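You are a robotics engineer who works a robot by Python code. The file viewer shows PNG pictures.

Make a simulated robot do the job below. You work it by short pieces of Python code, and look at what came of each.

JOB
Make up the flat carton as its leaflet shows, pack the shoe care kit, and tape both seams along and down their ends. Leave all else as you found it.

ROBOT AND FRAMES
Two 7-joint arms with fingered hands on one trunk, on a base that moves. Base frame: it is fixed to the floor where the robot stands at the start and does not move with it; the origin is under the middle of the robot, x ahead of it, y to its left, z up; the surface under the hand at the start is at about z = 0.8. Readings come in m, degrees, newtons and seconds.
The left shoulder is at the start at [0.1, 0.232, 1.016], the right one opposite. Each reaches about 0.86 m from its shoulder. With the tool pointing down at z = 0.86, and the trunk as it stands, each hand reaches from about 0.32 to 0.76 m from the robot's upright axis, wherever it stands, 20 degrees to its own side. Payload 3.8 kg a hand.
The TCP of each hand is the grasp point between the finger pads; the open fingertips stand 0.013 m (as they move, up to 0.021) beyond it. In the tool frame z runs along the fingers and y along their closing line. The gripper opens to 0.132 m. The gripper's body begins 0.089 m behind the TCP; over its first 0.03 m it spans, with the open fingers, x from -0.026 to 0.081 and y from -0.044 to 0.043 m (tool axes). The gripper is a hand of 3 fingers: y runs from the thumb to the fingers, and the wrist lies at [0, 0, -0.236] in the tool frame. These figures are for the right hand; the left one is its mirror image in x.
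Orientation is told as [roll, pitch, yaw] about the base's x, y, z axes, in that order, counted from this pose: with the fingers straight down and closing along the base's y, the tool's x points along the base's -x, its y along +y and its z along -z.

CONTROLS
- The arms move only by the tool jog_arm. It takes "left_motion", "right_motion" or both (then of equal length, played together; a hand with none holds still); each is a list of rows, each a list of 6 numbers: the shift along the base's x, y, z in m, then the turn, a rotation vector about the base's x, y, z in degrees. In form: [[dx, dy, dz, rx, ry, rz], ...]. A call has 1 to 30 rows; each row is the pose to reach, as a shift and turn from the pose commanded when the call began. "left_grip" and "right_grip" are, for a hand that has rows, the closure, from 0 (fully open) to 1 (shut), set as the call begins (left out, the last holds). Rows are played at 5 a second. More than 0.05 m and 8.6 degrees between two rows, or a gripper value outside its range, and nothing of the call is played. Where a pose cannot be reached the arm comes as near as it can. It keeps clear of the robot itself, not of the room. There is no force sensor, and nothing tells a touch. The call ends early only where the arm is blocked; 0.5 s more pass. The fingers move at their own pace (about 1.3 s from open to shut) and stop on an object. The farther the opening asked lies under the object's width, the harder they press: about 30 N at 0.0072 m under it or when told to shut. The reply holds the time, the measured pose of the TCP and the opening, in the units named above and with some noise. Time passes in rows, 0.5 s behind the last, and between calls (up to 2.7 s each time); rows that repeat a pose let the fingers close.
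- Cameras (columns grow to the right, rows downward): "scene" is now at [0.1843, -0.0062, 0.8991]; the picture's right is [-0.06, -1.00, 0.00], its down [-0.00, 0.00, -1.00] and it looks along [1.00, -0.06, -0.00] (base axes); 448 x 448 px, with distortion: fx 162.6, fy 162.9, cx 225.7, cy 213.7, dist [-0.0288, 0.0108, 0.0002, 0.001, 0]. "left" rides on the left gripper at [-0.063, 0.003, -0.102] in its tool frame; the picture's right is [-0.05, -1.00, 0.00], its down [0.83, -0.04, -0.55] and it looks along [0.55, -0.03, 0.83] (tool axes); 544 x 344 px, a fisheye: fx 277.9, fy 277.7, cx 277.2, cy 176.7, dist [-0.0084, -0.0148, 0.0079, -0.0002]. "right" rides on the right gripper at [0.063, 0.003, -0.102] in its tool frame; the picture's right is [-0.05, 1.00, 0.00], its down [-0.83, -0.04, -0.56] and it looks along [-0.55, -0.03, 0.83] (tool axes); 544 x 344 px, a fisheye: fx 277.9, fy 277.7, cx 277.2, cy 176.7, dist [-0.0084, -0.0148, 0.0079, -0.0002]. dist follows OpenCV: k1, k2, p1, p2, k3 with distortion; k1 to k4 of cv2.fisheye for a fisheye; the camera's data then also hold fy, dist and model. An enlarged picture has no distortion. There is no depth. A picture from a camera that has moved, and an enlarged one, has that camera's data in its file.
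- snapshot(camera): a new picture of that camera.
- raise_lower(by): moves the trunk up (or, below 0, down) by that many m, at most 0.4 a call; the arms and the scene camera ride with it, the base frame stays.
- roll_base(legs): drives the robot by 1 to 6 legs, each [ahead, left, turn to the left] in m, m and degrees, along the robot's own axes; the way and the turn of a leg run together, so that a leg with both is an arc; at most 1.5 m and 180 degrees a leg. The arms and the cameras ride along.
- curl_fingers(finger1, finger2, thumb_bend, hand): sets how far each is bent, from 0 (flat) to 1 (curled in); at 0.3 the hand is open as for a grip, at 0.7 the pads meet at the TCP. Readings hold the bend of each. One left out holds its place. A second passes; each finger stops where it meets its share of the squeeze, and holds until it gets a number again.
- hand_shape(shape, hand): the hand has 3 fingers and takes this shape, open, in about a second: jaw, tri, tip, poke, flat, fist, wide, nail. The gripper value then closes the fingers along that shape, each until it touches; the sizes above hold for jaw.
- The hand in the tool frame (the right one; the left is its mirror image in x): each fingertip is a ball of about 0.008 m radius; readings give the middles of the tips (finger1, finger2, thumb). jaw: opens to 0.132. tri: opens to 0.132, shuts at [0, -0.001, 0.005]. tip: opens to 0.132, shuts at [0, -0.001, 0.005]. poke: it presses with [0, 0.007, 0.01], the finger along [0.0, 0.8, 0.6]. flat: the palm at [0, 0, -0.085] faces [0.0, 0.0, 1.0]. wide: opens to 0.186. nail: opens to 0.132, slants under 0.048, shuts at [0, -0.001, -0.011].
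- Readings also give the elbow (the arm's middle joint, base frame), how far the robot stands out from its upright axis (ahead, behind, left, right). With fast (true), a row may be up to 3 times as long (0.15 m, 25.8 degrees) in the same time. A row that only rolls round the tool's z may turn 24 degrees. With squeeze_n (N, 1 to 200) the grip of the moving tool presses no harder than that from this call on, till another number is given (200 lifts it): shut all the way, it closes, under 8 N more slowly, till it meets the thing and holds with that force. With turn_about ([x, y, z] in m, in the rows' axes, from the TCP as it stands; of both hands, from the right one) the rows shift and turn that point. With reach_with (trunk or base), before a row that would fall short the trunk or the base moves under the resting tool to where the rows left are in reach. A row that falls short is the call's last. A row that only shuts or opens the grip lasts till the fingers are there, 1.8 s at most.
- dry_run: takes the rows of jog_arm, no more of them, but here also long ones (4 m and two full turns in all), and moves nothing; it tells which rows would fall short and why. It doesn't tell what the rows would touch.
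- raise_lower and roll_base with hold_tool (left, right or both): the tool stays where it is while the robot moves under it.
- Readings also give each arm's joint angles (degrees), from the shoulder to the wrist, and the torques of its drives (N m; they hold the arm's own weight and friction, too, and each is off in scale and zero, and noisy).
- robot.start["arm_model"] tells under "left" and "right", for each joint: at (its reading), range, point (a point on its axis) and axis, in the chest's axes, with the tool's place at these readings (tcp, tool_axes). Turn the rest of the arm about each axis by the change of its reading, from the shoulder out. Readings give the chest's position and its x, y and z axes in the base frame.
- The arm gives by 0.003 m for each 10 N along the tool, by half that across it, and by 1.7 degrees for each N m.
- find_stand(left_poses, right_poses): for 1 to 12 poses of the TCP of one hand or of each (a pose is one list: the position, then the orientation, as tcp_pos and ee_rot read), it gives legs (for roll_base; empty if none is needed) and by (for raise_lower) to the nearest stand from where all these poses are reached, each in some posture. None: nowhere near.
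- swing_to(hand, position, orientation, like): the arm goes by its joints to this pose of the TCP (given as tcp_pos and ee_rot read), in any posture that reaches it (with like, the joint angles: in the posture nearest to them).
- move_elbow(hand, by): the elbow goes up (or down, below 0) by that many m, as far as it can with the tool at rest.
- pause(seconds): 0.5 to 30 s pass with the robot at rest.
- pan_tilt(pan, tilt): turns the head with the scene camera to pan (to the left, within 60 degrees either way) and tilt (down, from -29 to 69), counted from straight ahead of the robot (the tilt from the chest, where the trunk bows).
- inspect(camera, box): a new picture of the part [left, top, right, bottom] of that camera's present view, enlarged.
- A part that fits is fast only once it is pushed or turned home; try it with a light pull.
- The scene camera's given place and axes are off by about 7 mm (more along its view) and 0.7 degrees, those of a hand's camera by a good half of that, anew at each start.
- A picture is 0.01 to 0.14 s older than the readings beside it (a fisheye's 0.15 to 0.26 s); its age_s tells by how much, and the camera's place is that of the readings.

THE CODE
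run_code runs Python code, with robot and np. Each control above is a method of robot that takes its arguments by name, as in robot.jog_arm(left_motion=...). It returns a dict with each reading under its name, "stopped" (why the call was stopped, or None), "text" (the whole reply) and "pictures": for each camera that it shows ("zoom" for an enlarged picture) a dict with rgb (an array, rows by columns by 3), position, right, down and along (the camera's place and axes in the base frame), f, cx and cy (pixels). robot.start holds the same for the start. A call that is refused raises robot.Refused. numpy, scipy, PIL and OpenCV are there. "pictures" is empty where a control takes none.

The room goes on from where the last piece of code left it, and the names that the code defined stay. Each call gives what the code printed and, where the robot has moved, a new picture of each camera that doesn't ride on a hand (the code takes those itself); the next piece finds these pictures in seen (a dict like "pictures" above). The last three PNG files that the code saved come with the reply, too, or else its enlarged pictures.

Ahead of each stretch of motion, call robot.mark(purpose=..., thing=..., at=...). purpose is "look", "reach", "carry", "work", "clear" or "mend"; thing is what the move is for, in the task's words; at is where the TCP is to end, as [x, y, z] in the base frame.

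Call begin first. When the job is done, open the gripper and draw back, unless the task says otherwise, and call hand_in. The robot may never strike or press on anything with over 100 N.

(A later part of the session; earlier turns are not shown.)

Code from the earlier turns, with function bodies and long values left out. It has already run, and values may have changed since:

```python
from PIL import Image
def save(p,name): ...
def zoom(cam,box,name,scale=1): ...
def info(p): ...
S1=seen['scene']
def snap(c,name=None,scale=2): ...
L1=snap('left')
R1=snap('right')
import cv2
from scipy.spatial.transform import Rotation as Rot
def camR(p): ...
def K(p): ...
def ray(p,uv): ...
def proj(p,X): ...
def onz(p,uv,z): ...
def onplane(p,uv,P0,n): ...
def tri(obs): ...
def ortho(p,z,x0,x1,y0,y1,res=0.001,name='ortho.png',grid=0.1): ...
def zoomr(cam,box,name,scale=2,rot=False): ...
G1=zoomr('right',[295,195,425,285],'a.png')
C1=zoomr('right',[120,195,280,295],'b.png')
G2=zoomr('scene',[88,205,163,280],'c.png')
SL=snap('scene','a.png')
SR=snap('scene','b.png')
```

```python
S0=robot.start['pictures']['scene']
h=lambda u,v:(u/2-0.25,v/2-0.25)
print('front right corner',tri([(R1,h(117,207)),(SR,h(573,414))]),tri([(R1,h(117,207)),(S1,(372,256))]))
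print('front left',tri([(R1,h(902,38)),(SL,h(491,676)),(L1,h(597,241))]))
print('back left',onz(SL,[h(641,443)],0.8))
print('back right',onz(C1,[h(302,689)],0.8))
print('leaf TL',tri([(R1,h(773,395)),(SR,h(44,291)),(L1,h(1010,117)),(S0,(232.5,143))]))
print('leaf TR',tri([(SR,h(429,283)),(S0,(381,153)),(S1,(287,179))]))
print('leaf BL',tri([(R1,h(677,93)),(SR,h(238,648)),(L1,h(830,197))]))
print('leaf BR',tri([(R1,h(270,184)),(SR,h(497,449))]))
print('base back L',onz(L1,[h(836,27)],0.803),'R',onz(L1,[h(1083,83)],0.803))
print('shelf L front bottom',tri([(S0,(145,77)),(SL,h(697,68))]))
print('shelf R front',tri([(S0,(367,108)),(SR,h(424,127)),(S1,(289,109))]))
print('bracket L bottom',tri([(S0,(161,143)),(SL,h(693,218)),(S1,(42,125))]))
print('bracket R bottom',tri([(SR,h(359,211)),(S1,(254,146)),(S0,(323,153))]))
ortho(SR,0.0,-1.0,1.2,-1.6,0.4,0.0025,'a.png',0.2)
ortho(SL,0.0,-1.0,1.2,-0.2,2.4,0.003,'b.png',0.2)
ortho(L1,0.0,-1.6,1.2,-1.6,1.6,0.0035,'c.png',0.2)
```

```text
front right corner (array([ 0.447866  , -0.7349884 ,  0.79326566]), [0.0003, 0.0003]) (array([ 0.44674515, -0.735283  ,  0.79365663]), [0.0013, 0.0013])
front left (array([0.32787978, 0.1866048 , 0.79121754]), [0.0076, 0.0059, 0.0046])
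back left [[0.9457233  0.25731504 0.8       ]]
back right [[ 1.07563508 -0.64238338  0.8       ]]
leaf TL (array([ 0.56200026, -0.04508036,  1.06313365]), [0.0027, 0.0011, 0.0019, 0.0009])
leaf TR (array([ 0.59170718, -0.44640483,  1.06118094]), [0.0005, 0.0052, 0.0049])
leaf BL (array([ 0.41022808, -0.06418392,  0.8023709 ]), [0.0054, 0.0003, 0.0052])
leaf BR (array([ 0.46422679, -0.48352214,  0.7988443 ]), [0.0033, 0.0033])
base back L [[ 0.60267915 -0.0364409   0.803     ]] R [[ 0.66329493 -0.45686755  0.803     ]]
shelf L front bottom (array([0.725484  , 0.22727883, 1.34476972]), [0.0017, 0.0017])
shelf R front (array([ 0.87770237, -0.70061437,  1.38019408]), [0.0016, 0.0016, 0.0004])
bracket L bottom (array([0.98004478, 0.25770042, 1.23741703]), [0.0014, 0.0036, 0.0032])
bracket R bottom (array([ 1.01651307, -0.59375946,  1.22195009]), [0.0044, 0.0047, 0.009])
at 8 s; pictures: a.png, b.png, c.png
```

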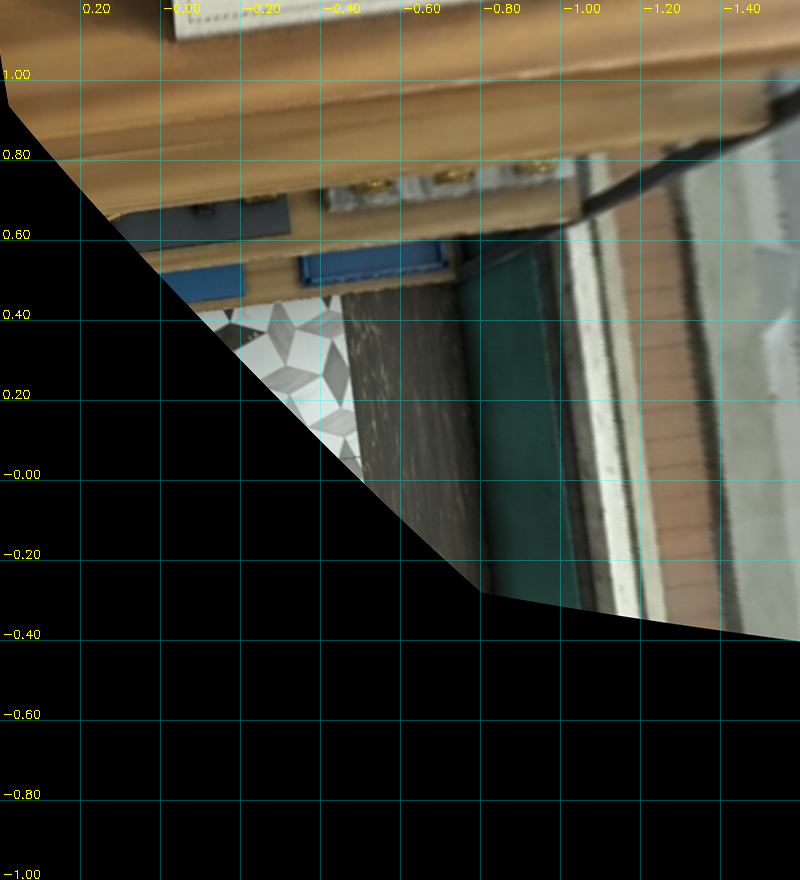

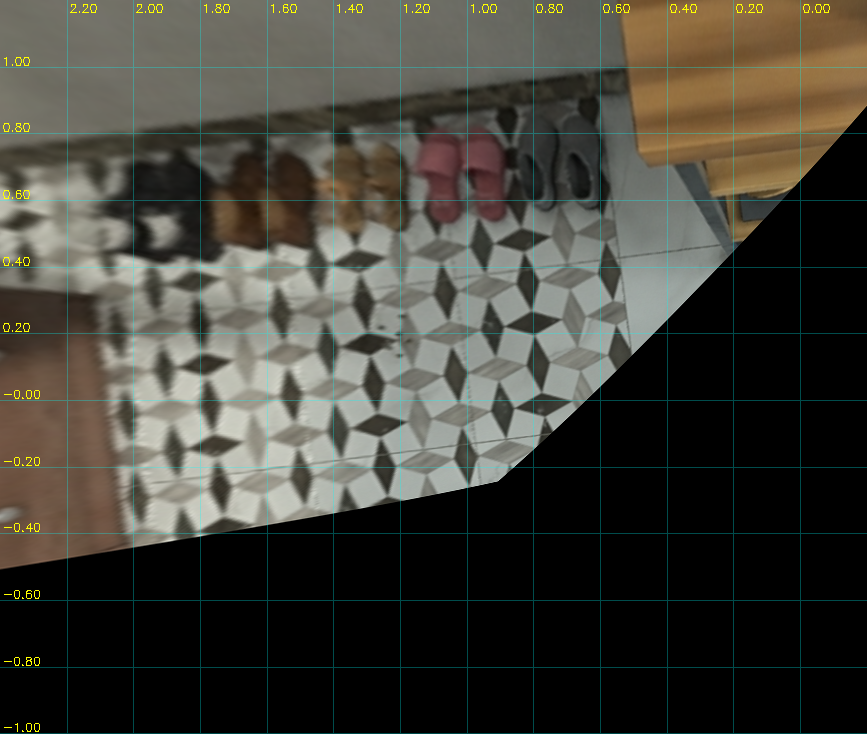

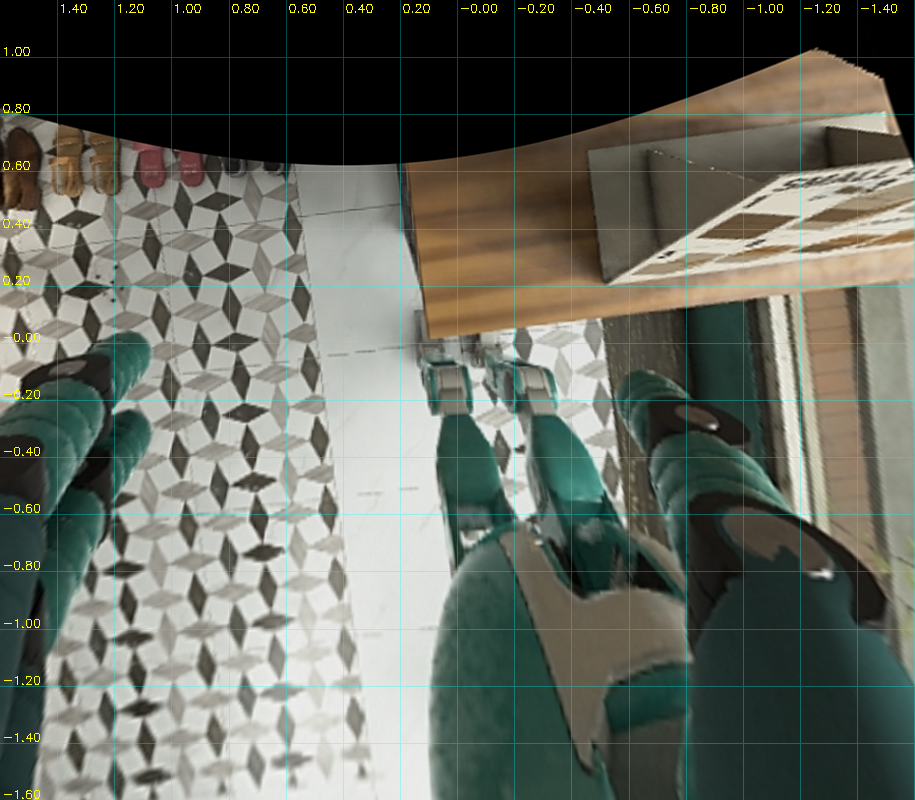

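```python
TH=np.radians(7.4); BO=np.array([0.328,0.187,0.0])
RB=np.array([[np.cos(TH),-np.sin(TH),0],[np.sin(TH),np.cos(TH),0],[0,0,1]])
def W(p): return np.array(p,float)@RB.T+BO      # bench -> base
def B(p): return (np.array(p,float)-BO)@RB      # base -> bench
for n,p in dict(fr=[0.447,-0.735,0.8],bl=[0.9457,0.257,0.8],br=[1.0756,-0.642,0.8],lTL=[0.562,-0.045,1.063],lTR=[0.5917,-0.446,1.061],lBL=[0.410,-0.064,0.8],lBR=[0.464,-0.4835,0.8],lbl=[0.6027,-0.0364,0.8],shL=[0.7255,0.227,1.345],shR=[0.8777,-0.70,1.38],rob=[0,0,0]).items(): print(n,B(p).round(3))
p=zoomr('left',[270,90,410,230],'a.png')
Lz=p
R0=Rot.from_matrix(np.array([[-1,0,0],[0,1,0],[0,0,-1.]]))
def rpy2R(e): return (Rot.from_euler('xyz',e,degrees=True)*R0).as_matrix()
def R2rpy(R): return (Rot.from_matrix(R)*R0.inv()).as_euler('xyz',degrees=True)
AM=robot.start['arm_model']
def fk(hand,q,full=False):
    m=AM[hand]; R=np.eye(3); t=np.zeros(3); pts=[];axs=[]
    for i in range(7):
        a=np.array(m['axis'][i]);a=a/np.linalg.norm(a);p=np.array(m['point'][i])
        pts.append(R@p+t); axs.append(R@a)
        Ri=Rot.from_rotvec(a*np.radians(q[i]-m['at'][i])).as_matrix()
        t=R@(p-Ri@p)+t; R=R@Ri
    P=R@np.array(m['tcp'])+t; T=R@np.array(m['tool_axes']).T
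    return (P,T,np.array(pts),np.array(axs)) if full else (P,T)
st=robot.pause(seconds=0.5) if False else None
r=robot.snapshot(camera='scene'); print(r.keys())
for hand in('left','right'):
    P,T,pts,axs=fk(hand,AM[hand]['at'],True)
    print(np.linalg.norm(np.diff(pts,axis=0),axis=1).round(3),np.linalg.norm(pts[3]-pts[1]),np.linalg.norm(pts[5]-pts[3]))
    P,T,pts,axs=fk(hand,np.zeros(7),True); print(pts.round(3),axs.round(2),P.round(3),T.round(2))
print(robot.start['text'][:200])
```

```text
fr [-0.001 -0.93   0.8  ]
bl [ 0.622 -0.01   0.8  ]
br [ 0.635 -0.918  0.8  ]
lTL [ 0.202 -0.26   1.063]
lTR [ 0.18  -0.662  1.061]
lBL [ 0.049 -0.259  0.8  ]
lBR [ 0.049 -0.682  0.8  ]
lbl [ 0.244 -0.257  0.8  ]
shL [ 0.399 -0.012  1.345]
shR [ 0.431 -0.95   1.38 ]
rob [-0.349 -0.143  0.   ]
dict_keys(['stopped', 'text', 'taken', 'pictures'])
[0.069 0.097 0.228 0.1   0.202 0.055] 0.32378296743343377 0.2990406494107448
[[ 0.02   0.174  0.   ]
 [ 0.02   0.243 -0.   ]
 [ 0.02   0.243 -0.097]
 [ 0.05   0.243 -0.322]
 [ 0.02   0.243 -0.418]
 [ 0.02   0.243 -0.62 ]
 [ 0.02   0.243 -0.675]] [[ 0.   -0.96 -0.3 ]
 [ 1.   -0.    0.  ]
 [-0.   -0.    1.  ]
 [-0.   -1.   -0.  ]
 [-0.    0.    1.  ]
 [ 0.   -1.    0.  ]
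 [-0.    0.    1.  ]] [ 0.02   0.243 -0.856] [[ 0.  1.  0.]
 [ 1. -0. -0.]
 [-0.  0. -1.]]
[0.069 0.097 0.228 0.1   0.202 0.055] 0.3237488069476087 0.2990774314454369
[[ 0.02  -0.174  0.   ]
 [ 0.02  -0.243  0.   ]
 [ 0.02  -0.243 -0.097]
 [ 0.05  -0.243 -0.322]
 [ 0.02  -0.243 -0.418]
 [ 0.02  -0.243 -0.62 ]
 [ 0.02  -0.243 -0.675]] [[ 0.   -0.96  0.3 ]
 [-1.    0.    0.  ]
 [-0.    0.   -1.  ]
 [-0.   -1.   -0.  ]
 [-0.    0.   -1.  ]
 [-0.   -1.   -0.  ]
 [ 0.    0.   -1.  ]] [ 0.02  -0.243 -0.856] [[ 0.  1.  0.]
 [ 1. -0.  0.]
 [ 0.  0. -1.]]
time_s: 0.0
left_tcp_pos: [0.4932, 0.2421, 1.0678]
left_ee_rot: [0.1, 0.1, 0.0]
left_gripper_width: 0.132
left_shape: jaw
left_bend: [0.3, 0.3, 0.3]
left_fingertips: [[-0.0124, 0.0746, 0.0048], [0.012
at 8 s; pictures: a.png
```

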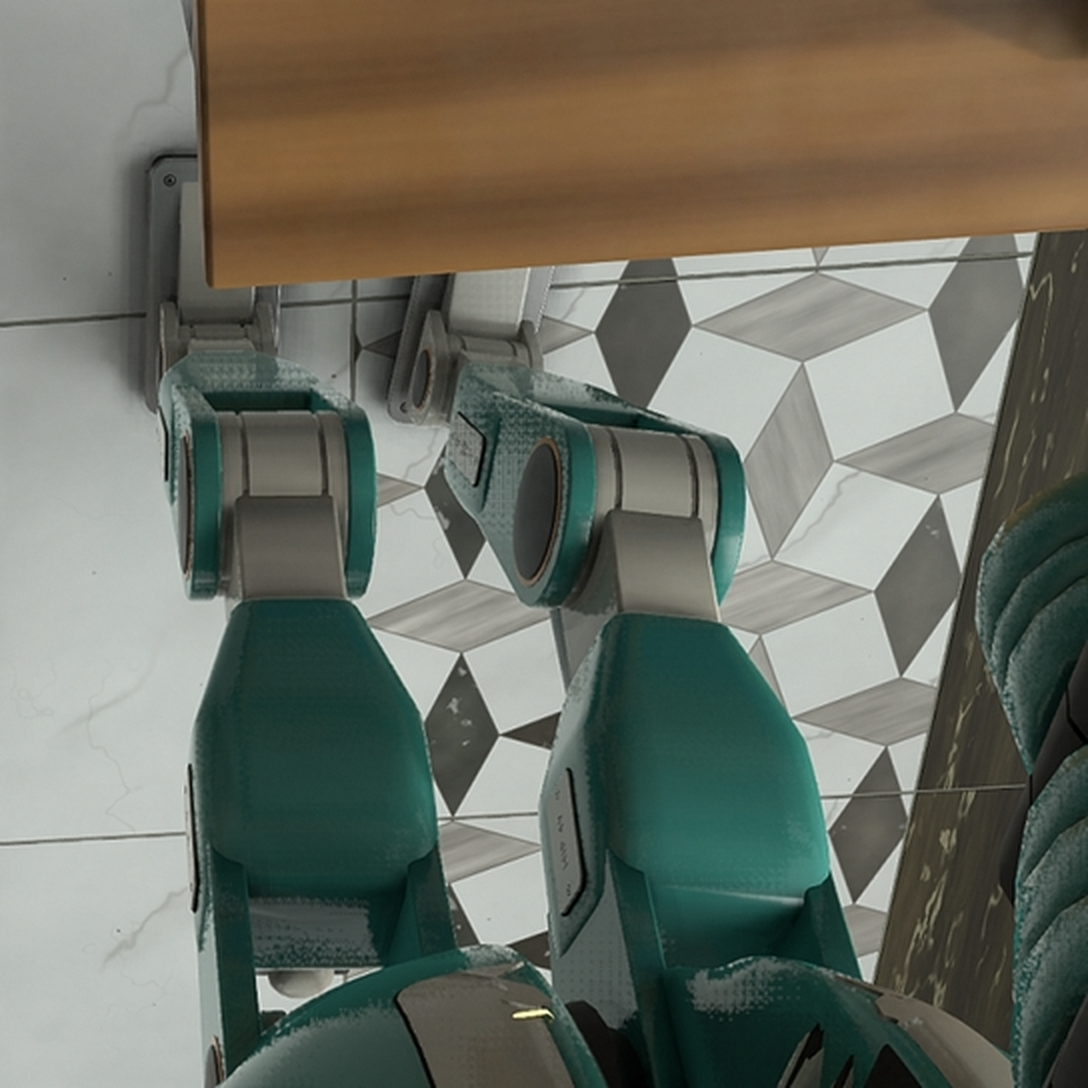

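```python
ST={}
def upd(r):
    for k,v in r.items():
        if k not in('pictures','text'): ST[k]=v
    return r
def meas(hand): return np.array(ST[hand+'_tcp_pos']),rpy2R(ST[hand+'_ee_rot'])
CMD={}
def sync(hands=('left','right')):
    for hd in hands: CMD[hd]=meas(hd)
def show(hands=('left','right')):
    x,y,hh=ST['robot x, y, heading']
    print('t',ST['time_s'],'stopped:',ST.get('stopped'),'| base uv',B([x,y,0])[:2].round(3),'hd',round(hh-7.4,1),'chest',B(ST['chest position']).round(3))
    for hd in hands:
        P,R=meas(hd); Rb=RB.T@R
        print(' ',hd,'P',B(P).round(4),'z',Rb[:,2].round(2),'y',Rb[:,1].round(2),'w',ST[hd+'_gripper_width'],'bend',ST[hd+'_bend'],'q',ST[hd+'_joint angles'],'elb',B(ST[hd+'_elbow']).round(2),('err',(RB.T@(P-CMD[hd][0])).round(4)) if hd in CMD else '')
def leg_to(u,v,hd):
    x,y,hh=ST['robot x, y, heading']; tgt=W([u,v,0])[:2]; d=tgt-np.array([x,y]); c,s=np.cos(np.radians(hh)),np.sin(np.radians(hh))
    d=np.array([c*d[0]+s*d[1],-s*d[0]+c*d[1]]); t=np.radians(hd+7.4-hh)
    if abs(t)>1e-4:
        M=np.array([[np.sin(t),-(1-np.cos(t))],[1-np.cos(t),np.sin(t)]])/t; d=np.linalg.solve(M,d)
    return [float(d[0]),float(d[1]),float(np.degrees(t))]
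ST['robot x, y, heading']=[0,-0.0008,0]
leg=leg_to(-0.27,-0.39,0); print(leg)
robot.mark(purpose='reach',thing='flat carton',at=W([0.13,-0.57,1.23]).tolist())
r=upd(robot.roll_base(legs=[leg])); sync(); show(); print(r['stands out'])
r=upd(robot.pan_tilt(pan=0,tilt=25))
R2=snap('right'); L2=snap('left')
```

```text
[0.09523204941524954, -0.24053600453555013, 7.400000000000001]
t 10.5 stopped: None | base uv [-0.269 -0.389] hd -0.7 chest [-0.284 -0.39   1.181]
  left P [ 0.225  -0.1505  1.2476] z [ 0.  0. -1.] y [0.01 1.   0.  ] w 0.132 bend [0.3, 0.3, 0.3] q [115.8, 60.3, -69.9, 69.2, -71.8, 115.3, -50.3] elb [0.01 0.   1.35] ('err', array([0., 0., 0.]))
  right P [ 0.1335 -0.5691  1.2311] z [ 0.  0. -1.] y [0.01 1.   0.  ] w 0.1318 bend [0.3, 0.3, 0.3] q [109.9, 62.1, -56.6, 94.8, 115.2, -115.2, -24.1] elb [-0.   -0.8   1.33] ('err', array([0., 0., 0.]))
[0.581, 0.28, 0.455, 0.481]
at 12 s; pictures: scene, right.png, left.png
```

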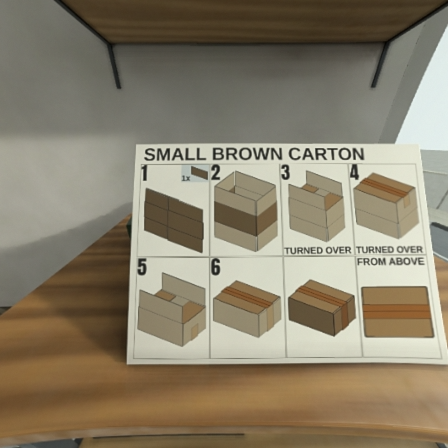

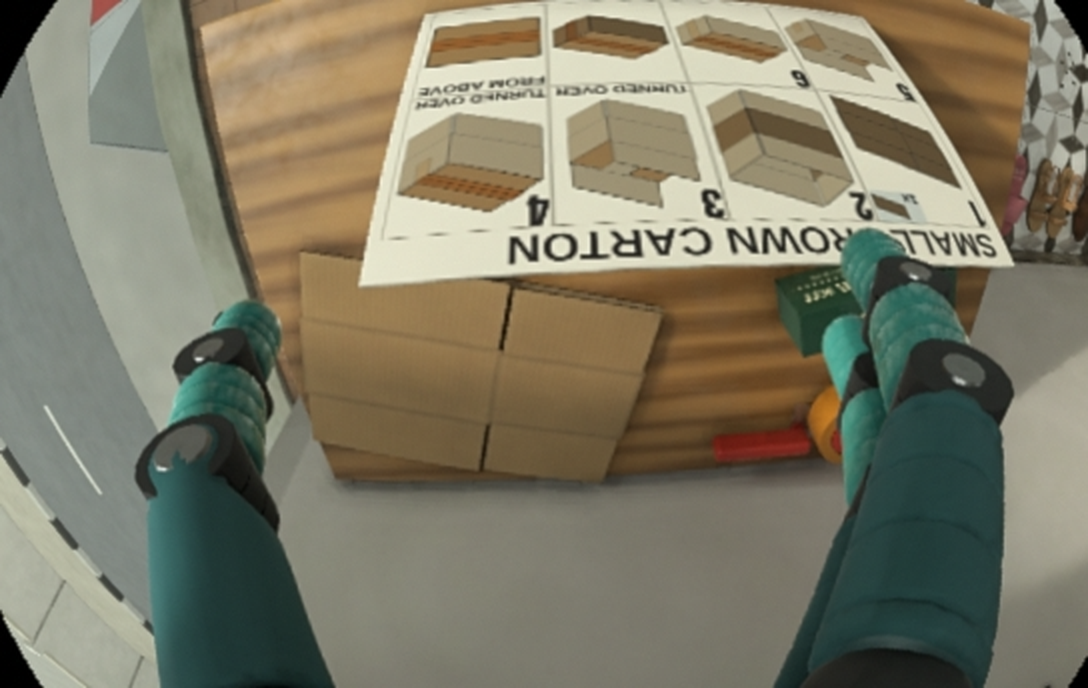

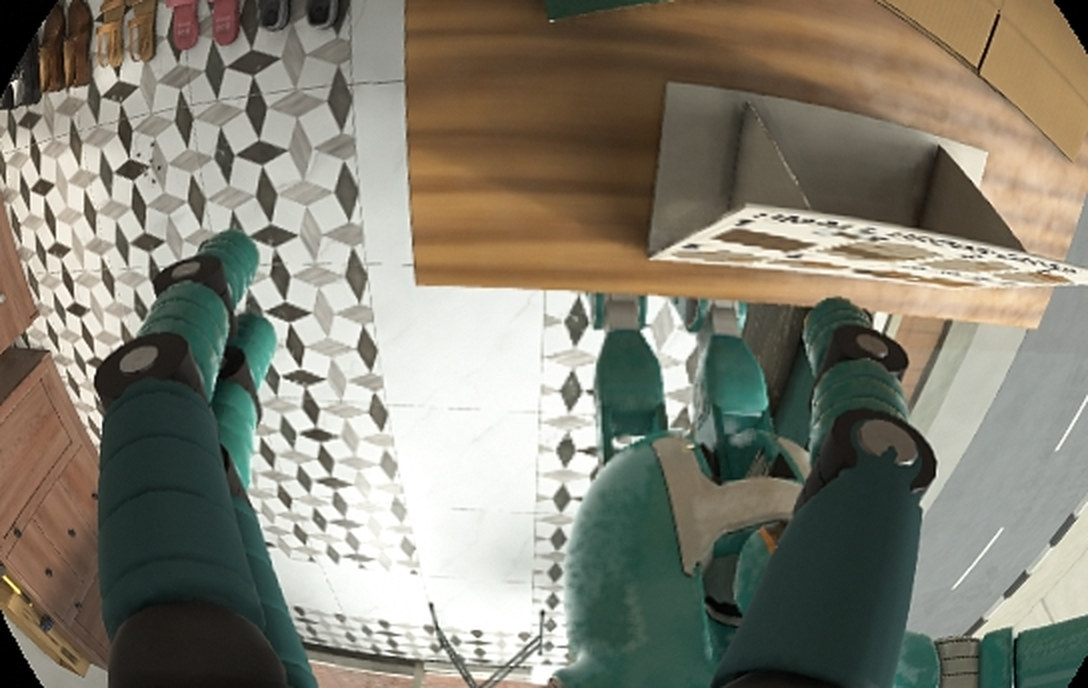

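```python
C2=zoomr('right',[140,110,340,255],'a.png')
S2=seen['scene']
p=zoomr('scene',[205,160,448,365],'b.png')
C2b=zoomr('right',[235,125,340,200],'c.png')
```

```text
at 12 s; pictures: a.png, b.png, c.png
```

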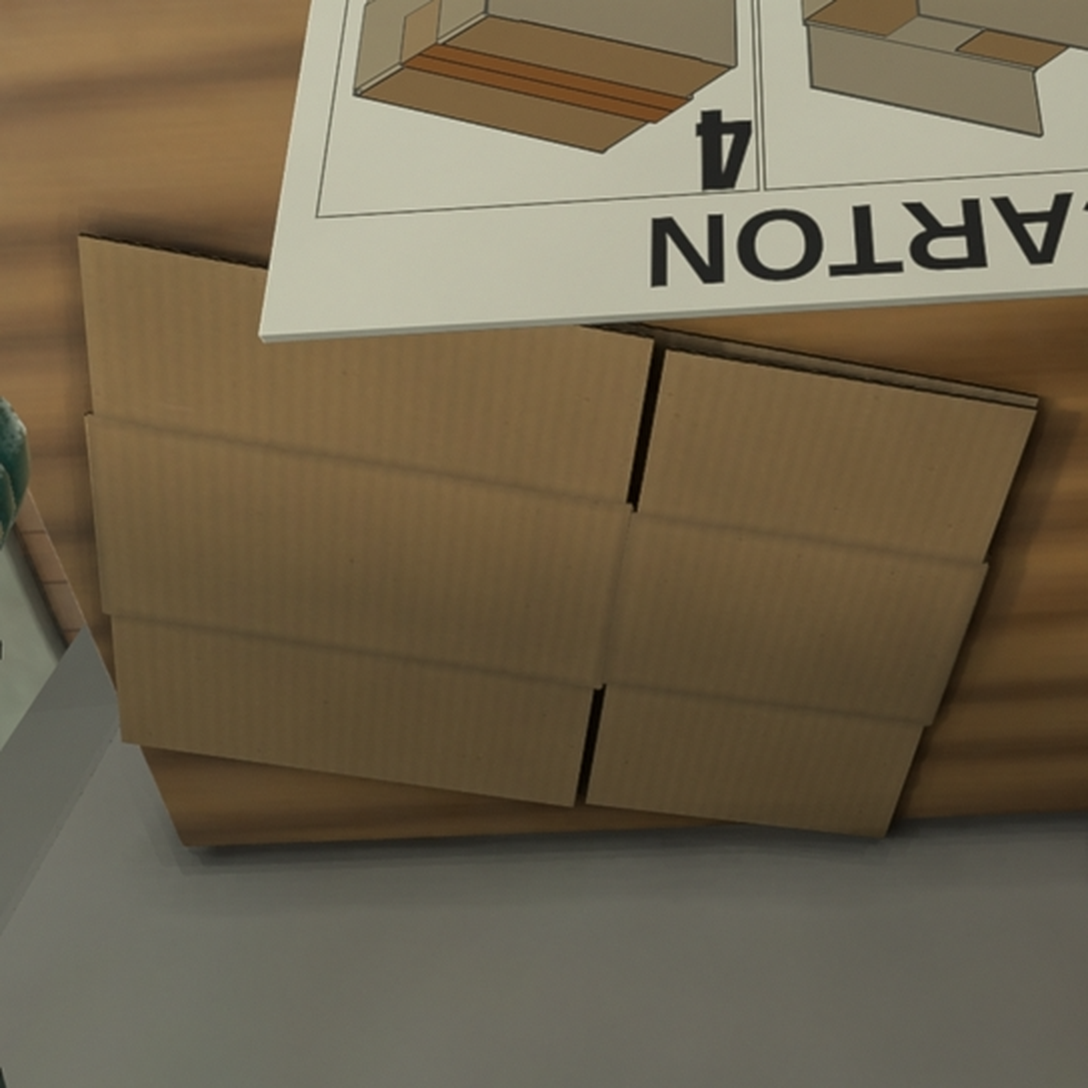

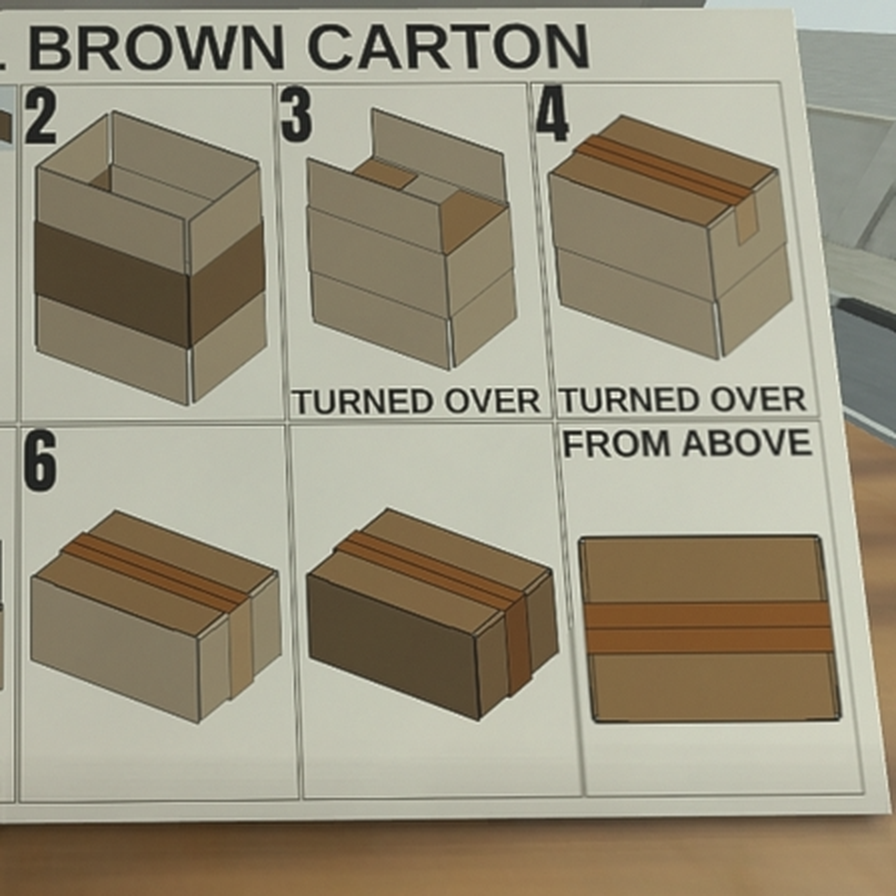

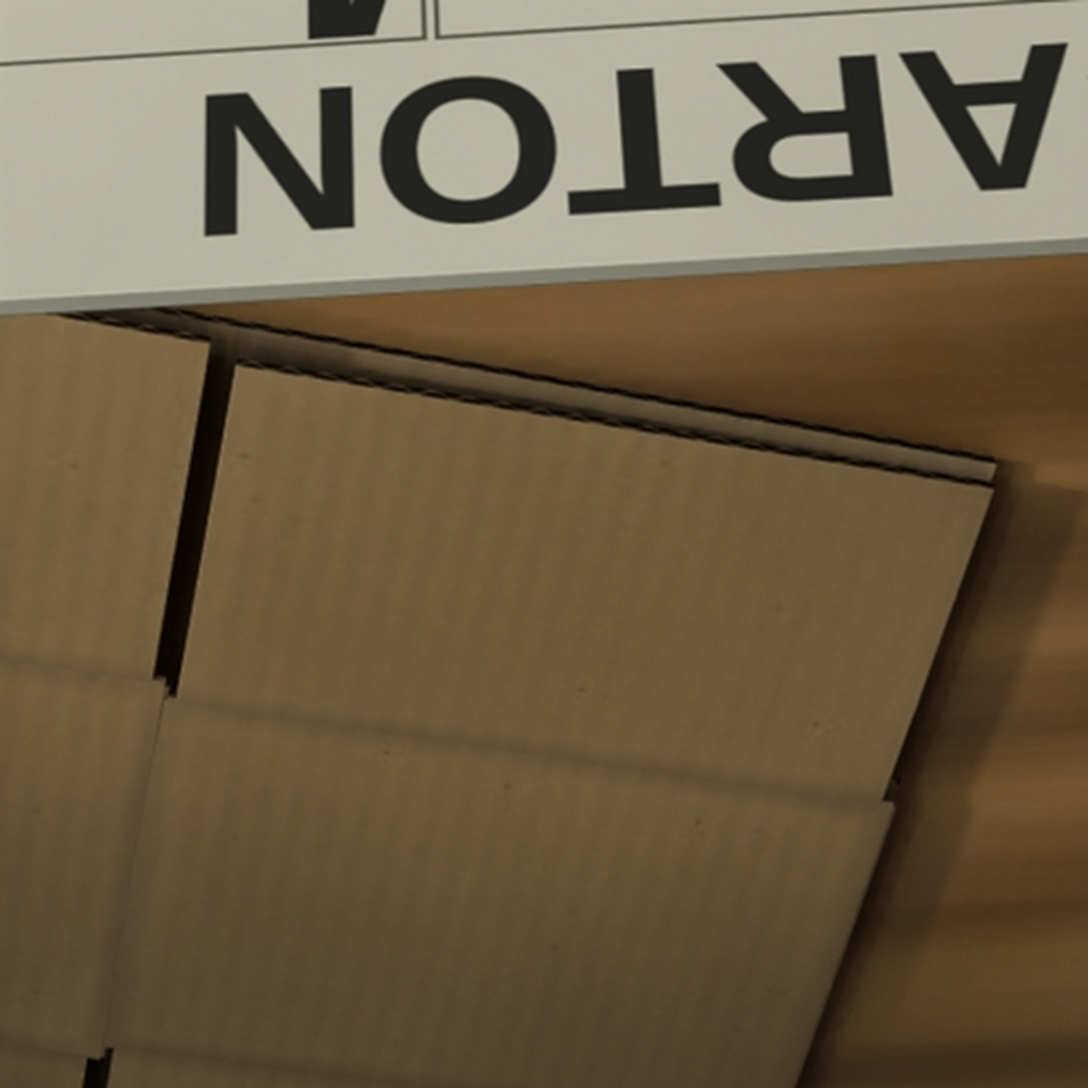

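```python
def T2(*obs):
    X,e=tri([(p,h(*uv)) for p,uv in obs]); return B(X).round(4),e
print('far left corner',T2((C1,(984,631)),(C2,(885,836))))
print('far slot L',T2((C1,(670,626)),(C2,(586,803))))
print('far slot R',T2((C1,(660,629)),(C2,(575,807))))
print('far crease left',T2((C1,(999,523)),(C2,(931,726))))
print('near crease left',T2((C1,(1010,372)),(C2,(988,564))))
print('far crease mid',T2((C1,(655,517)),(C2,(599,686))))
print('near slot',T2((C2,(654,340)),(L2,(979,69))),T2((C2,(79,236)),(L2,(1074,160))))
for z in (0.81,0.82):
  print(z)
  for n,uv in dict(nr=(79,236),ncr=(85,414),fcr=(103,613),fr=(121,741),nslotR=(654,340),nslotL=(665,350),nl=(1036,409),ncl=(988,564),fcl=(931,726),fl=(885,836),ncm=(633,510),fcm=(599,686),fslot=(575,807)).items():
    print(' ',n,B(onz(C2,[h(*uv)],z))[0].round(4))
print('lower layer nl',B(onz(C2b,[h(995,464)],0.803)),'upper nl',B(onz(C2b,[h(993,488)],0.812)))
print('table corner',T2((C1,(302,689)),(C2,(186,846))))
# gun
print('hub',T2((G1,(611,546))) if False else tri([(G1,h(611,546)),(G2,h(474,344))]), B(tri([(G1,h(611,546)),(G2,h(474,344))])[0]))
print('roller top',T2((G1,(894,612)),(G2,(99,354))))
print('blade tip top',T2((G1,(872,573)),(G2,(135,374))))
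print('kit corner',T2((G1,(904,112)),(G2,(118,594))))
L2z=zoomr('left',[430,0,544,100],'a.png')
R2z=zoomr('right',[345,125,440,240],'b.png')
```

```text
far left corner (array([ 0.639 , -0.5303,  0.811 ]), [0.0008, 0.0008])
far slot L (array([ 0.5995, -0.6892,  0.8153]), [0.0007, 0.0007])
far slot R (array([ 0.6027, -0.6958,  0.8143]), [0.0004, 0.0004])
far crease left (array([ 0.5612, -0.5057,  0.8085]), [0.0004, 0.0004])
near crease left (array([ 0.4595, -0.4794,  0.8089]), [0.0009, 0.0009])
far crease mid (array([ 0.5239, -0.6731,  0.8092]), [0.0009, 0.0009])
near slot (array([ 0.3377, -0.6278,  0.8059]), [0.0044, 0.0044]) (array([ 0.2762, -0.8584,  0.8054]), [0.0042, 0.0042])
0.81
  nr [ 0.2705 -0.8529  0.81  ]
  ncr [ 0.3521 -0.8783  0.81  ]
  fcr [ 0.4613 -0.9067  0.81  ]
  fr [ 0.5444 -0.925   0.81  ]
  nslotR [ 0.3312 -0.6253  0.81  ]
  nslotL [ 0.3362 -0.6211  0.81  ]
  nl [ 0.3747 -0.4617  0.81  ]
  ncl [ 0.4577 -0.4801  0.81  ]
  fcl [ 0.5593 -0.5061  0.81  ]
  fl [ 0.639  -0.5306  0.81  ]
  ncm [ 0.417 -0.644  0.81 ]
  fcm [ 0.5221 -0.6731  0.81  ]
  fslot [ 0.6065 -0.6968  0.81  ]
0.82
  nr [ 0.2667 -0.8474  0.82  ]
  ncr [ 0.3467 -0.8723  0.82  ]
  fcr [ 0.4538 -0.9002  0.82  ]
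  fr [ 0.5354 -0.9181  0.82  ]
  nslotR [ 0.3262 -0.6241  0.82  ]
  nslotL [ 0.3311 -0.62    0.82  ]
  nl [ 0.3689 -0.4637  0.82  ]
  ncl [ 0.4503 -0.4817  0.82  ]
  fcl [ 0.55   -0.5072  0.82  ]
  fl [ 0.6282 -0.5312  0.82  ]
  ncm [ 0.4104 -0.6424  0.82  ]
  fcm [ 0.5134 -0.671   0.82  ]
  fslot [ 0.5963 -0.6943  0.82  ]
lower layer nl [[ 0.37337524 -0.46006778  0.803     ]] upper nl [[ 0.37408147 -0.46194727  0.812     ]]
table corner (array([ 0.6476, -0.9298,  0.7885]), [0.0009, 0.0009])
hub (array([0.89805906, 0.06170875, 0.85172551]), [0.0044, 0.0044]) [ 0.54917417 -0.19766882  0.85172551]
roller top (array([ 0.6054, -0.0923,  0.852 ]), [0.0046, 0.0046])
blade tip top (array([ 0.5821, -0.1031,  0.851 ]), [0.0054, 0.0054])
kit corner (array([ 0.3453, -0.1264,  0.8765]), [0.0038, 0.0038])
at 12 s; pictures: a.png, b.png
```

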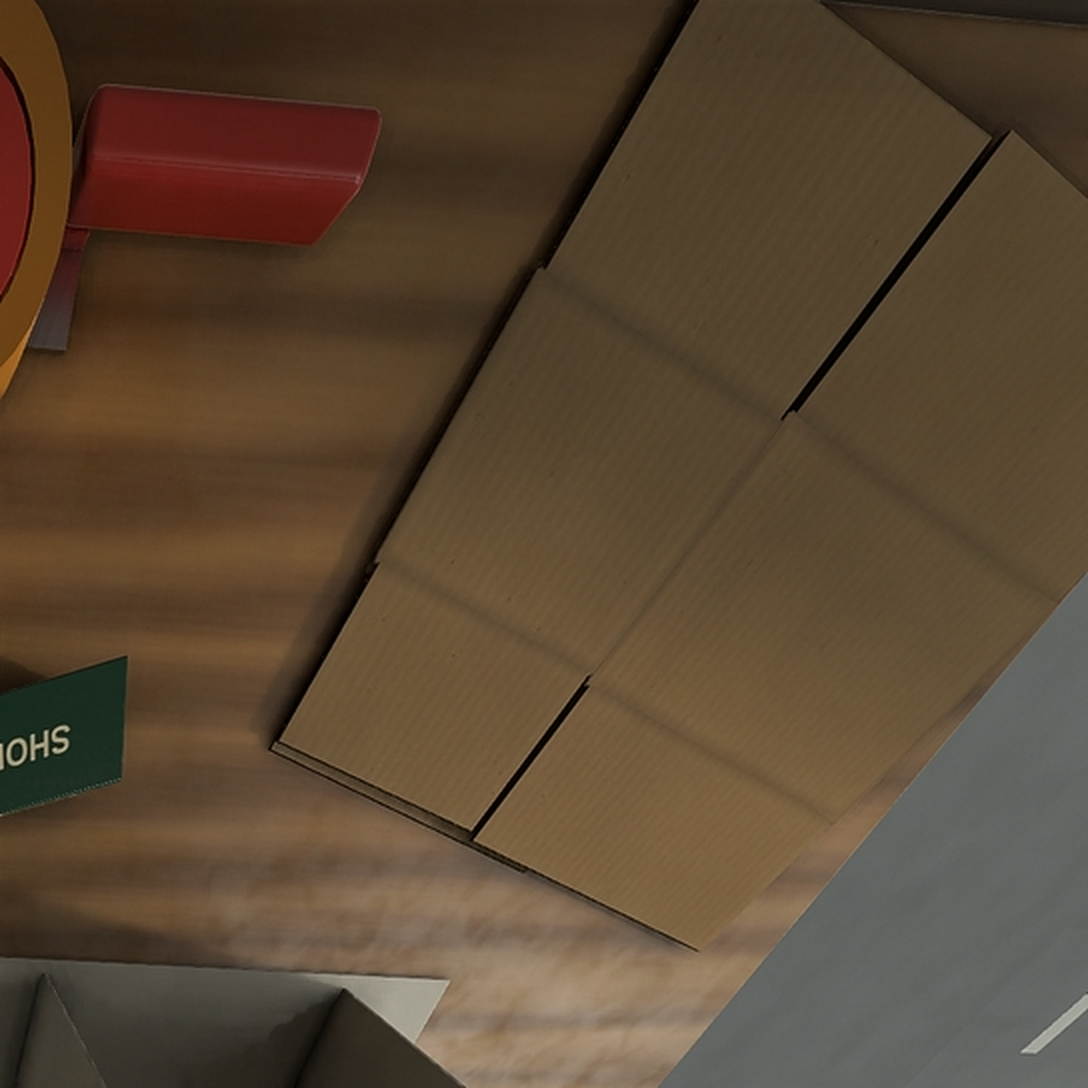

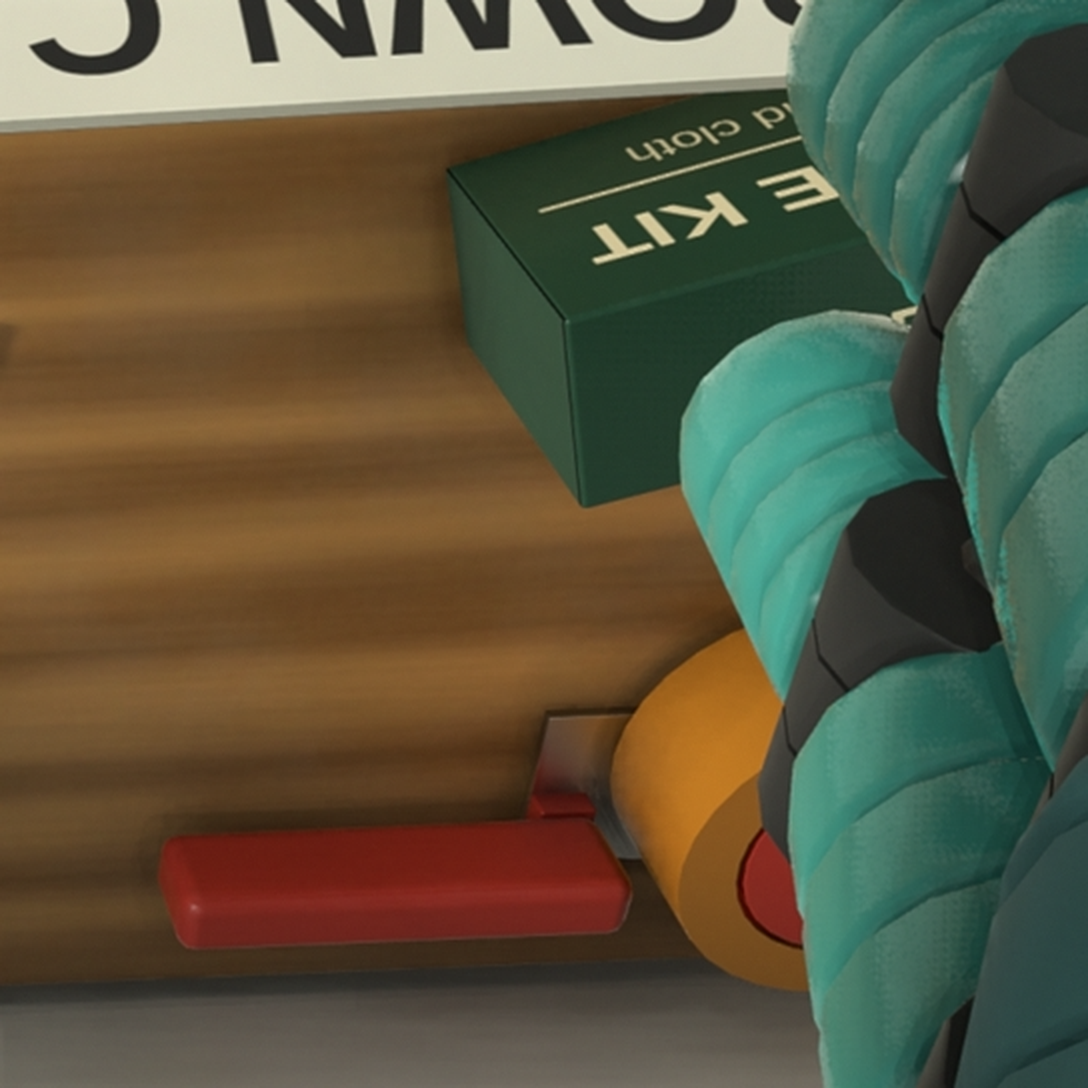

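```python
from scipy.optimize import least_squares
from scipy.spatial.transform import Slerp
def nrm(v): v=np.array(v,float); return v/np.linalg.norm(v)
def frame(z,y):
    z=nrm(z); y=np.array(y,float); y=nrm(y-z*(y@z)); return np.c_[np.cross(y,z),y,z]
def rot(ax,deg): return Rot.from_rotvec(nrm(ax)*np.radians(deg)).as_matrix()
U,V,Z=np.eye(3)
def chestB():
    return B(ST['chest position']), RB.T@np.array(ST['chest axes']).T
def ik(hand,P,R,q0=None,chest=None,wreg=0.002):
    cp,cR=chest or chestB()
    Pc=cR.T@(np.array(P)-cp); Rc=cR.T@R
    rg=np.array(AM[hand]['range']); q0=np.clip(np.array(q0 if q0 is not None else ST[hand+'_joint angles'],float),rg[:,0]+.5,rg[:,1]-.5)
    def f(q):
        p,T=fk(hand,q); return np.r_[(p-Pc),0.2*Rot.from_matrix(T@Rc.T).as_rotvec(),wreg*np.radians(q-q0)]
    s=least_squares(f,q0,bounds=(rg[:,0],rg[:,1]),x_scale=30,max_nfev=60)
    e=f(s.x); p,T,pts,_=fk(hand,s.x,True)
    return dict(q=s.x.round(0),ep=round(float(np.linalg.norm(e[:3])),4),er=round(float(np.degrees(np.linalg.norm(e[3:6])/0.2)),1),elb=(cR@pts[3]+cp).round(2),wr=(cR@pts[5]+cp).round(2))
def cmdB(hand): return B(CMD[hand][0]), RB.T@CMD[hand][1]
def measB(hand): P,R=meas(hand); return B(P),RB.T@R
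def path(start,wps,step=0.035,ang=7.0,smooth=True):
    """waypoints (P,R[,step]) in bench frame -> list of poses; corners are passed at even pace"""
    out=[];P0,R0_=start
    for w in wps:
        P1=np.array(w[0],float) if w[0] is not None else P0; R1_=w[1] if w[1] is not None else R0_
        s=w[2] if len(w)>2 else step
        rv=Rot.from_matrix(R1_@R0_.T).as_rotvec()
        n=max(1,int(np.ceil(max(np.linalg.norm(P1-P0)/s,np.degrees(np.linalg.norm(rv))/ang)-1e-6)))
        for i in range(1,n+1):
            t=i/n; out.append((P0+(P1-P0)*t,Rot.from_rotvec(rv*t).as_matrix()@R0_))
        P0,R0_=P1,R1_
    return out
def smooth(start,poses,it=2):
    ps=[start]+list(poses)
    for _ in range(it):
        new=[ps[0]]
        for i in range(1,len(ps)-1):
            P=0.25*ps[i-1][0]+0.5*ps[i][0]+0.25*ps[i+1][0]
            R=Rot.from_matrix([ps[i-1][1],ps[i][1],ps[i+1][1]]).mean(weights=[1,2,1]).as_matrix()
            new.append((P,R))
        new.append(ps[-1]); ps=new
    return ps[1:]
def resample(start,poses,n):
    ps=[start]+list(poses); m=len(poses); t=np.linspace(0,m,n+1)[1:]
    sl=Slerp(np.arange(m+1),Rot.from_matrix([p[1] for p in ps])); Ps=np.array([p[0] for p in ps])
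    return [(np.array([np.interp(x,np.arange(m+1),Ps[:,k]) for k in range(3)]),sl(min(x,m)).as_matrix()) for x in t]
def rows(hand,poses):
    P0,R0_=CMD[hand]
    return [np.r_[W(P)-P0,np.degrees(Rot.from_matrix(RB@R@R0_.T).as_rotvec())].round(5).tolist() for P,R in poses]
def dry(left=None,right=None,**kw):
    a={}
    if left: a['left_motion']=rows('left',left)
    if right: a['right_motion']=rows('right',right)
    r=robot.dry_run(**a,**kw); print(r['text']); return r
def play(left=None,right=None,lg=None,rg=None,quiet=False,**kw):
    if left and right and len(left)!=len(right):
        n=max(len(left),len(right))
        if len(left)<n: left=resample(cmdB('left'),left,n)
        else: right=resample(cmdB('right'),right,n)
    n=len(left or right); nch=int(np.ceil(n/30)); sz=int(np.ceil(n/nch))
    for i in range(0,n,sz):
        a={}
        for hd,ps,g in(('left',left,lg),('right',right,rg)):
            if ps:
                a[hd+'_motion']=rows(hd,ps[i:i+sz])
                if g is not None and i==0: a[hd+'_grip']=g
        r=upd(robot.jog_arm(**a,**kw))
        for hd,ps in(('left',left),('right',right)):
            if ps: P,R=ps[i:i+sz][-1]; CMD[hd]=(W(P),RB@R)
        if r['stopped']:
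            print('STOPPED',r['stopped']); print(r['text'][:600]); break
    if not quiet: show([hd for hd,ps in(('left',left),('right',right)) if ps])
    return r
def mark(purpose,thing,P): robot.mark(purpose=purpose,thing=thing,at=W(P).round(3).tolist())
def lean(deg,az=0):   # tool z: down, leaning forward by deg toward azimuth az
    a=np.radians(az);d=np.radians(deg); return np.array([np.sin(d)*np.cos(a),np.sin(d)*np.sin(a),-np.cos(d)])
for lb in(0,10,20,30):
  for y in(U,-U):
    print(lb,y,ik('right',[0.178,-0.47,1.025],frame(lean(-lb),y)))
for y in(U,-U):
    print('back',y,ik('right',[0.42,-0.69,1.03],frame(lean(20),y)))
for l in(30,45,55):
  for y in (V,-V): print('drag',l,y,ik('left',[0.39,-0.55,0.815],frame(lean(l,-20),y)))
```

```text
0 [1. 0. 0.] {'q': array([ 98.,  47., -72.,  98.,  99., -92.,  71.]), 'ep': 0.0, 'er': 0.0, 'elb': array([ 0.05, -0.74,  1.25]), 'wr': array([ 0.18, -0.47,  1.26])}
0 [-1. -0. -0.] {'q': array([  93.,   45.,  -65.,   98.,   95.,  -97., -108.]), 'ep': 0.0, 'er': 0.0, 'elb': array([ 0.06, -0.74,  1.22]), 'wr': array([ 0.18, -0.47,  1.26])}
10 [1. 0. 0.] {'q': array([100.,  44., -76.,  87., 108., -95.,  64.]), 'ep': 0.0, 'er': 0.0, 'elb': array([ 0.06, -0.72,  1.25]), 'wr': array([ 0.22, -0.47,  1.26])}
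10 [-1. -0. -0.] {'q': array([  92.,   41.,  -63.,   87.,  101., -103., -114.]), 'ep': 0.0, 'er': 0.0, 'elb': array([ 0.07, -0.72,  1.21]), 'wr': array([ 0.22, -0.47,  1.26])}
20 [1. 0. 0.] {'q': array([ 101.,   40.,  -78.,   75.,  116., -100.,   57.]), 'ep': 0.0, 'er': 0.0, 'elb': array([ 0.07, -0.7 ,  1.25]), 'wr': array([ 0.26, -0.47,  1.25])}
20 [-1. -0. -0.] {'q': array([  91.,   36.,  -62.,   75.,  105., -110., -119.]), 'ep': 0.0, 'er': 0.0, 'elb': array([ 0.07, -0.7 ,  1.2 ]), 'wr': array([ 0.26, -0.47,  1.25])}
30 [1. 0. 0.] {'q': array([ 100.,   34.,  -79.,   62.,  121., -108.,   51.]), 'ep': 0.0, 'er': 0.0, 'elb': array([ 0.08, -0.67,  1.23]), 'wr': array([ 0.3 , -0.47,  1.23])}
30 [-1. -0. -0.] {'q': array([  93.,   32.,  -65.,   62.,  111., -115., -125.]), 'ep': 0.0001, 'er': 0.0, 'elb': array([ 0.08, -0.67,  1.2 ]), 'wr': array([ 0.3 , -0.47,  1.23])}
back [1. 0. 0.] {'q': array([ 93.,  49., -71.,  49.,  86., -76.,  20.]), 'ep': 0.0, 'er': 0.0, 'elb': array([ 0.05, -0.76,  1.23]), 'wr': array([ 0.34, -0.69,  1.25])}
back [-1. -0. -0.] {'q': array([  94.,   49.,  -73.,   49.,   87.,  -75., -160.]), 'ep': 0.0001, 'er': 0.0, 'elb': array([ 0.05, -0.76,  1.23]), 'wr': array([ 0.34, -0.69,  1.25])}
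drag 30 [0. 1. 0.] {'q': array([ 89., -12., -92.,  11., -96.,  40., -44.]), 'ep': 0.02, 'er': 4.4, 'elb': array([ 0.02, -0.33,  1.1 ]), 'wr': array([ 0.25, -0.49,  1.02])}
drag 30 [-0. -1. -0.] {'q': array([ 89., -12., -91.,  11., -96.,  41., 136.]), 'ep': 0.02, 'er': 4.4, 'elb': array([ 0.02, -0.33,  1.1 ]), 'wr': array([ 0.25, -0.49,  1.02])}
drag 45 [0. 1. 0.] {'q': array([  87.,  -10.,  -97.,   19., -116.,   31.,  -24.]), 'ep': 0.0002, 'er': 0.0, 'elb': array([ 0.02, -0.31,  1.09]), 'wr': array([ 0.23, -0.49,  0.98])}
drag 45 [-0. -1. -0.] {'q': array([  83.,  -11.,  -79.,   17., -131.,   34.,  151.]), 'ep': 0.0003, 'er': 0.1, 'elb': array([ 0.02, -0.31,  1.08]), 'wr': array([ 0.23, -0.49,  0.98])}
drag 55 [0. 1. 0.] {'q': array([  81.,   -3.,  -89.,   35., -156.,   34.,    1.]), 'ep': 0.0001, 'er': 0.0, 'elb': array([ 0.03, -0.27,  1.07]), 'wr': array([ 0.21, -0.48,  0.95])}
drag 55 [-0. -1. -0.] {'q': array([ 66., -10., -41.,  34.,  -5., -36., -29.]), 'ep': 0.0001, 'er': 0.0, 'elb': array([-0.  , -0.28,  1.02]), 'wr': array([ 0.21, -0.48,  0.95])}
at 12 s; pictures: none, as the robot has not moved
```

```python
def mirror_tri(p,uvL,uvR,y0=-0.0008):
    o=np.array(p['position']); d1=ray(p,uvL)[0]; d2=ray(p,uvR)[0].copy(); o2=o.copy(); o2[1]=2*y0-o2[1]; d2[1]*=-1
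    A=np.zeros((3,3));b=np.zeros(3)
    for oo,d in((o,d1),(o2,d2)): M=np.eye(3)-np.outer(d,d);A+=M;b+=M@oo
    return np.linalg.solve(A,b)
print('knee',mirror_tri(Lz,h(272,415),h(648,432)),mirror_tri(Lz,h(285,497),h(655,515)))
print('thigh',mirror_tri(Lz,h(295,600),h(672,617)),mirror_tri(Lz,h(325,895),h(728,895)))
print('toe',onz(Lz,[h(150,157)],0.02))
for l,P in((45,[0.39,-0.52,0.815]),(45,[0.42,-0.53,0.815]),(55,[0.44,-0.53,0.815])):
    R=frame(lean(l,-20),V)
    dry(left=[(np.array([0.3,-0.3,1.0]),R),(np.array(P),R)])
```

```text
knee [0.10904185 0.10124278 0.4154274 ] [0.0862423  0.0967917  0.46612967]
thigh [0.06082012 0.09501737 0.5270872 ] [0.00447151 0.09121548 0.68289458]
toe [[0.11502724 0.14899852 0.02      ]]
every row is in reach
left fingertips at the last pose, as now bent (base frame): [[0.797, -0.204, 0.806], [0.78, -0.206, 0.79], [0.782, -0.351, 0.825]]
left hand would fall short: row 2 (row 2: the arm is stretched; short by 0.013 m and 0.0 degrees; the last pose is in reach with the trunk moved by -0.1 m; with reach_with the robot looks for a place from which the rows are in reach)
left fingertips at the last pose, as now bent (base frame): [[0.828, -0.21, 0.806], [0.811, -0.212, 0.79], [0.813, -0.358, 0.825]]
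left hand would fall short: row 2 (row 2: the arm is stretched; short by 0.013 m and 0.0 degrees; the last pose is in reach with the trunk moved by -0.1 m; with reach_with the robot looks for a place from which the rows are in reach)
left fingertips at the last pose, as now bent (base frame): [[0.852, -0.208, 0.809], [0.837, -0.21, 0.79], [0.829, -0.355, 0.825]]
at 12 s; pictures: scene
```

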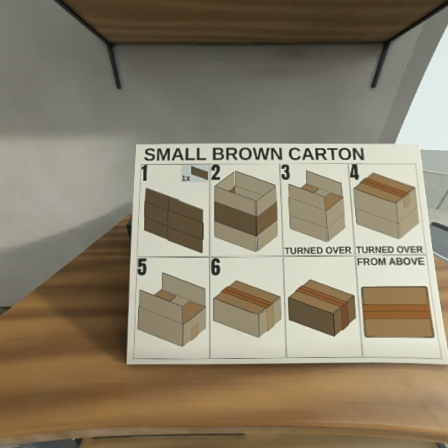

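```python
Zt=zoomr('scene',[125,135,175,185],'a.png'); Zt2=zoomr('scene',[385,125,435,175],'b.png')
print(B(tri([(C2,h(260,338)),(S2,(416.5,144.5)),(SR,h(429,283))])[0]),tri([(C2,h(260,338)),(S2,(416.5,144.5)),(SR,h(429,283))])[1])
X,e=tri([(R2,h(1013,266)),(S2,(135.5,144.5)),(L2,h(746,205)),(R1,h(773,395))]); print(B(X),e)
print(B(onz(L2,[h(650,259),h(667,83),h(987,152)],0.80)))
print('table front',B(onz(L2,[h(417,285),h(1037,327)],0.797)), B(onz(R2,[h(201,27),h(1030,20)],0.797)))
```

```text
[ 0.19995641 -0.68214904  1.06142384] [0.0003, 0.0019, 0.0021]
[ 0.20030516 -0.25644462  1.0629714 ] [0.0043, 0.0009, 0.0025, 0.0016]
[[ 0.05206261 -0.26047597  0.8       ]
 [ 0.24353026 -0.25735133  0.8       ]
 [ 0.24421928 -0.67914929  0.8       ]]
table front [[ 0.00860607 -0.00311514  0.797     ]
 [ 0.0064441  -0.92627081  0.797     ]] [[-0.00183563 -0.92754328  0.797     ]
 [-0.01086912  0.00393825  0.797     ]]
at 12 s; pictures: a.png, b.png
```

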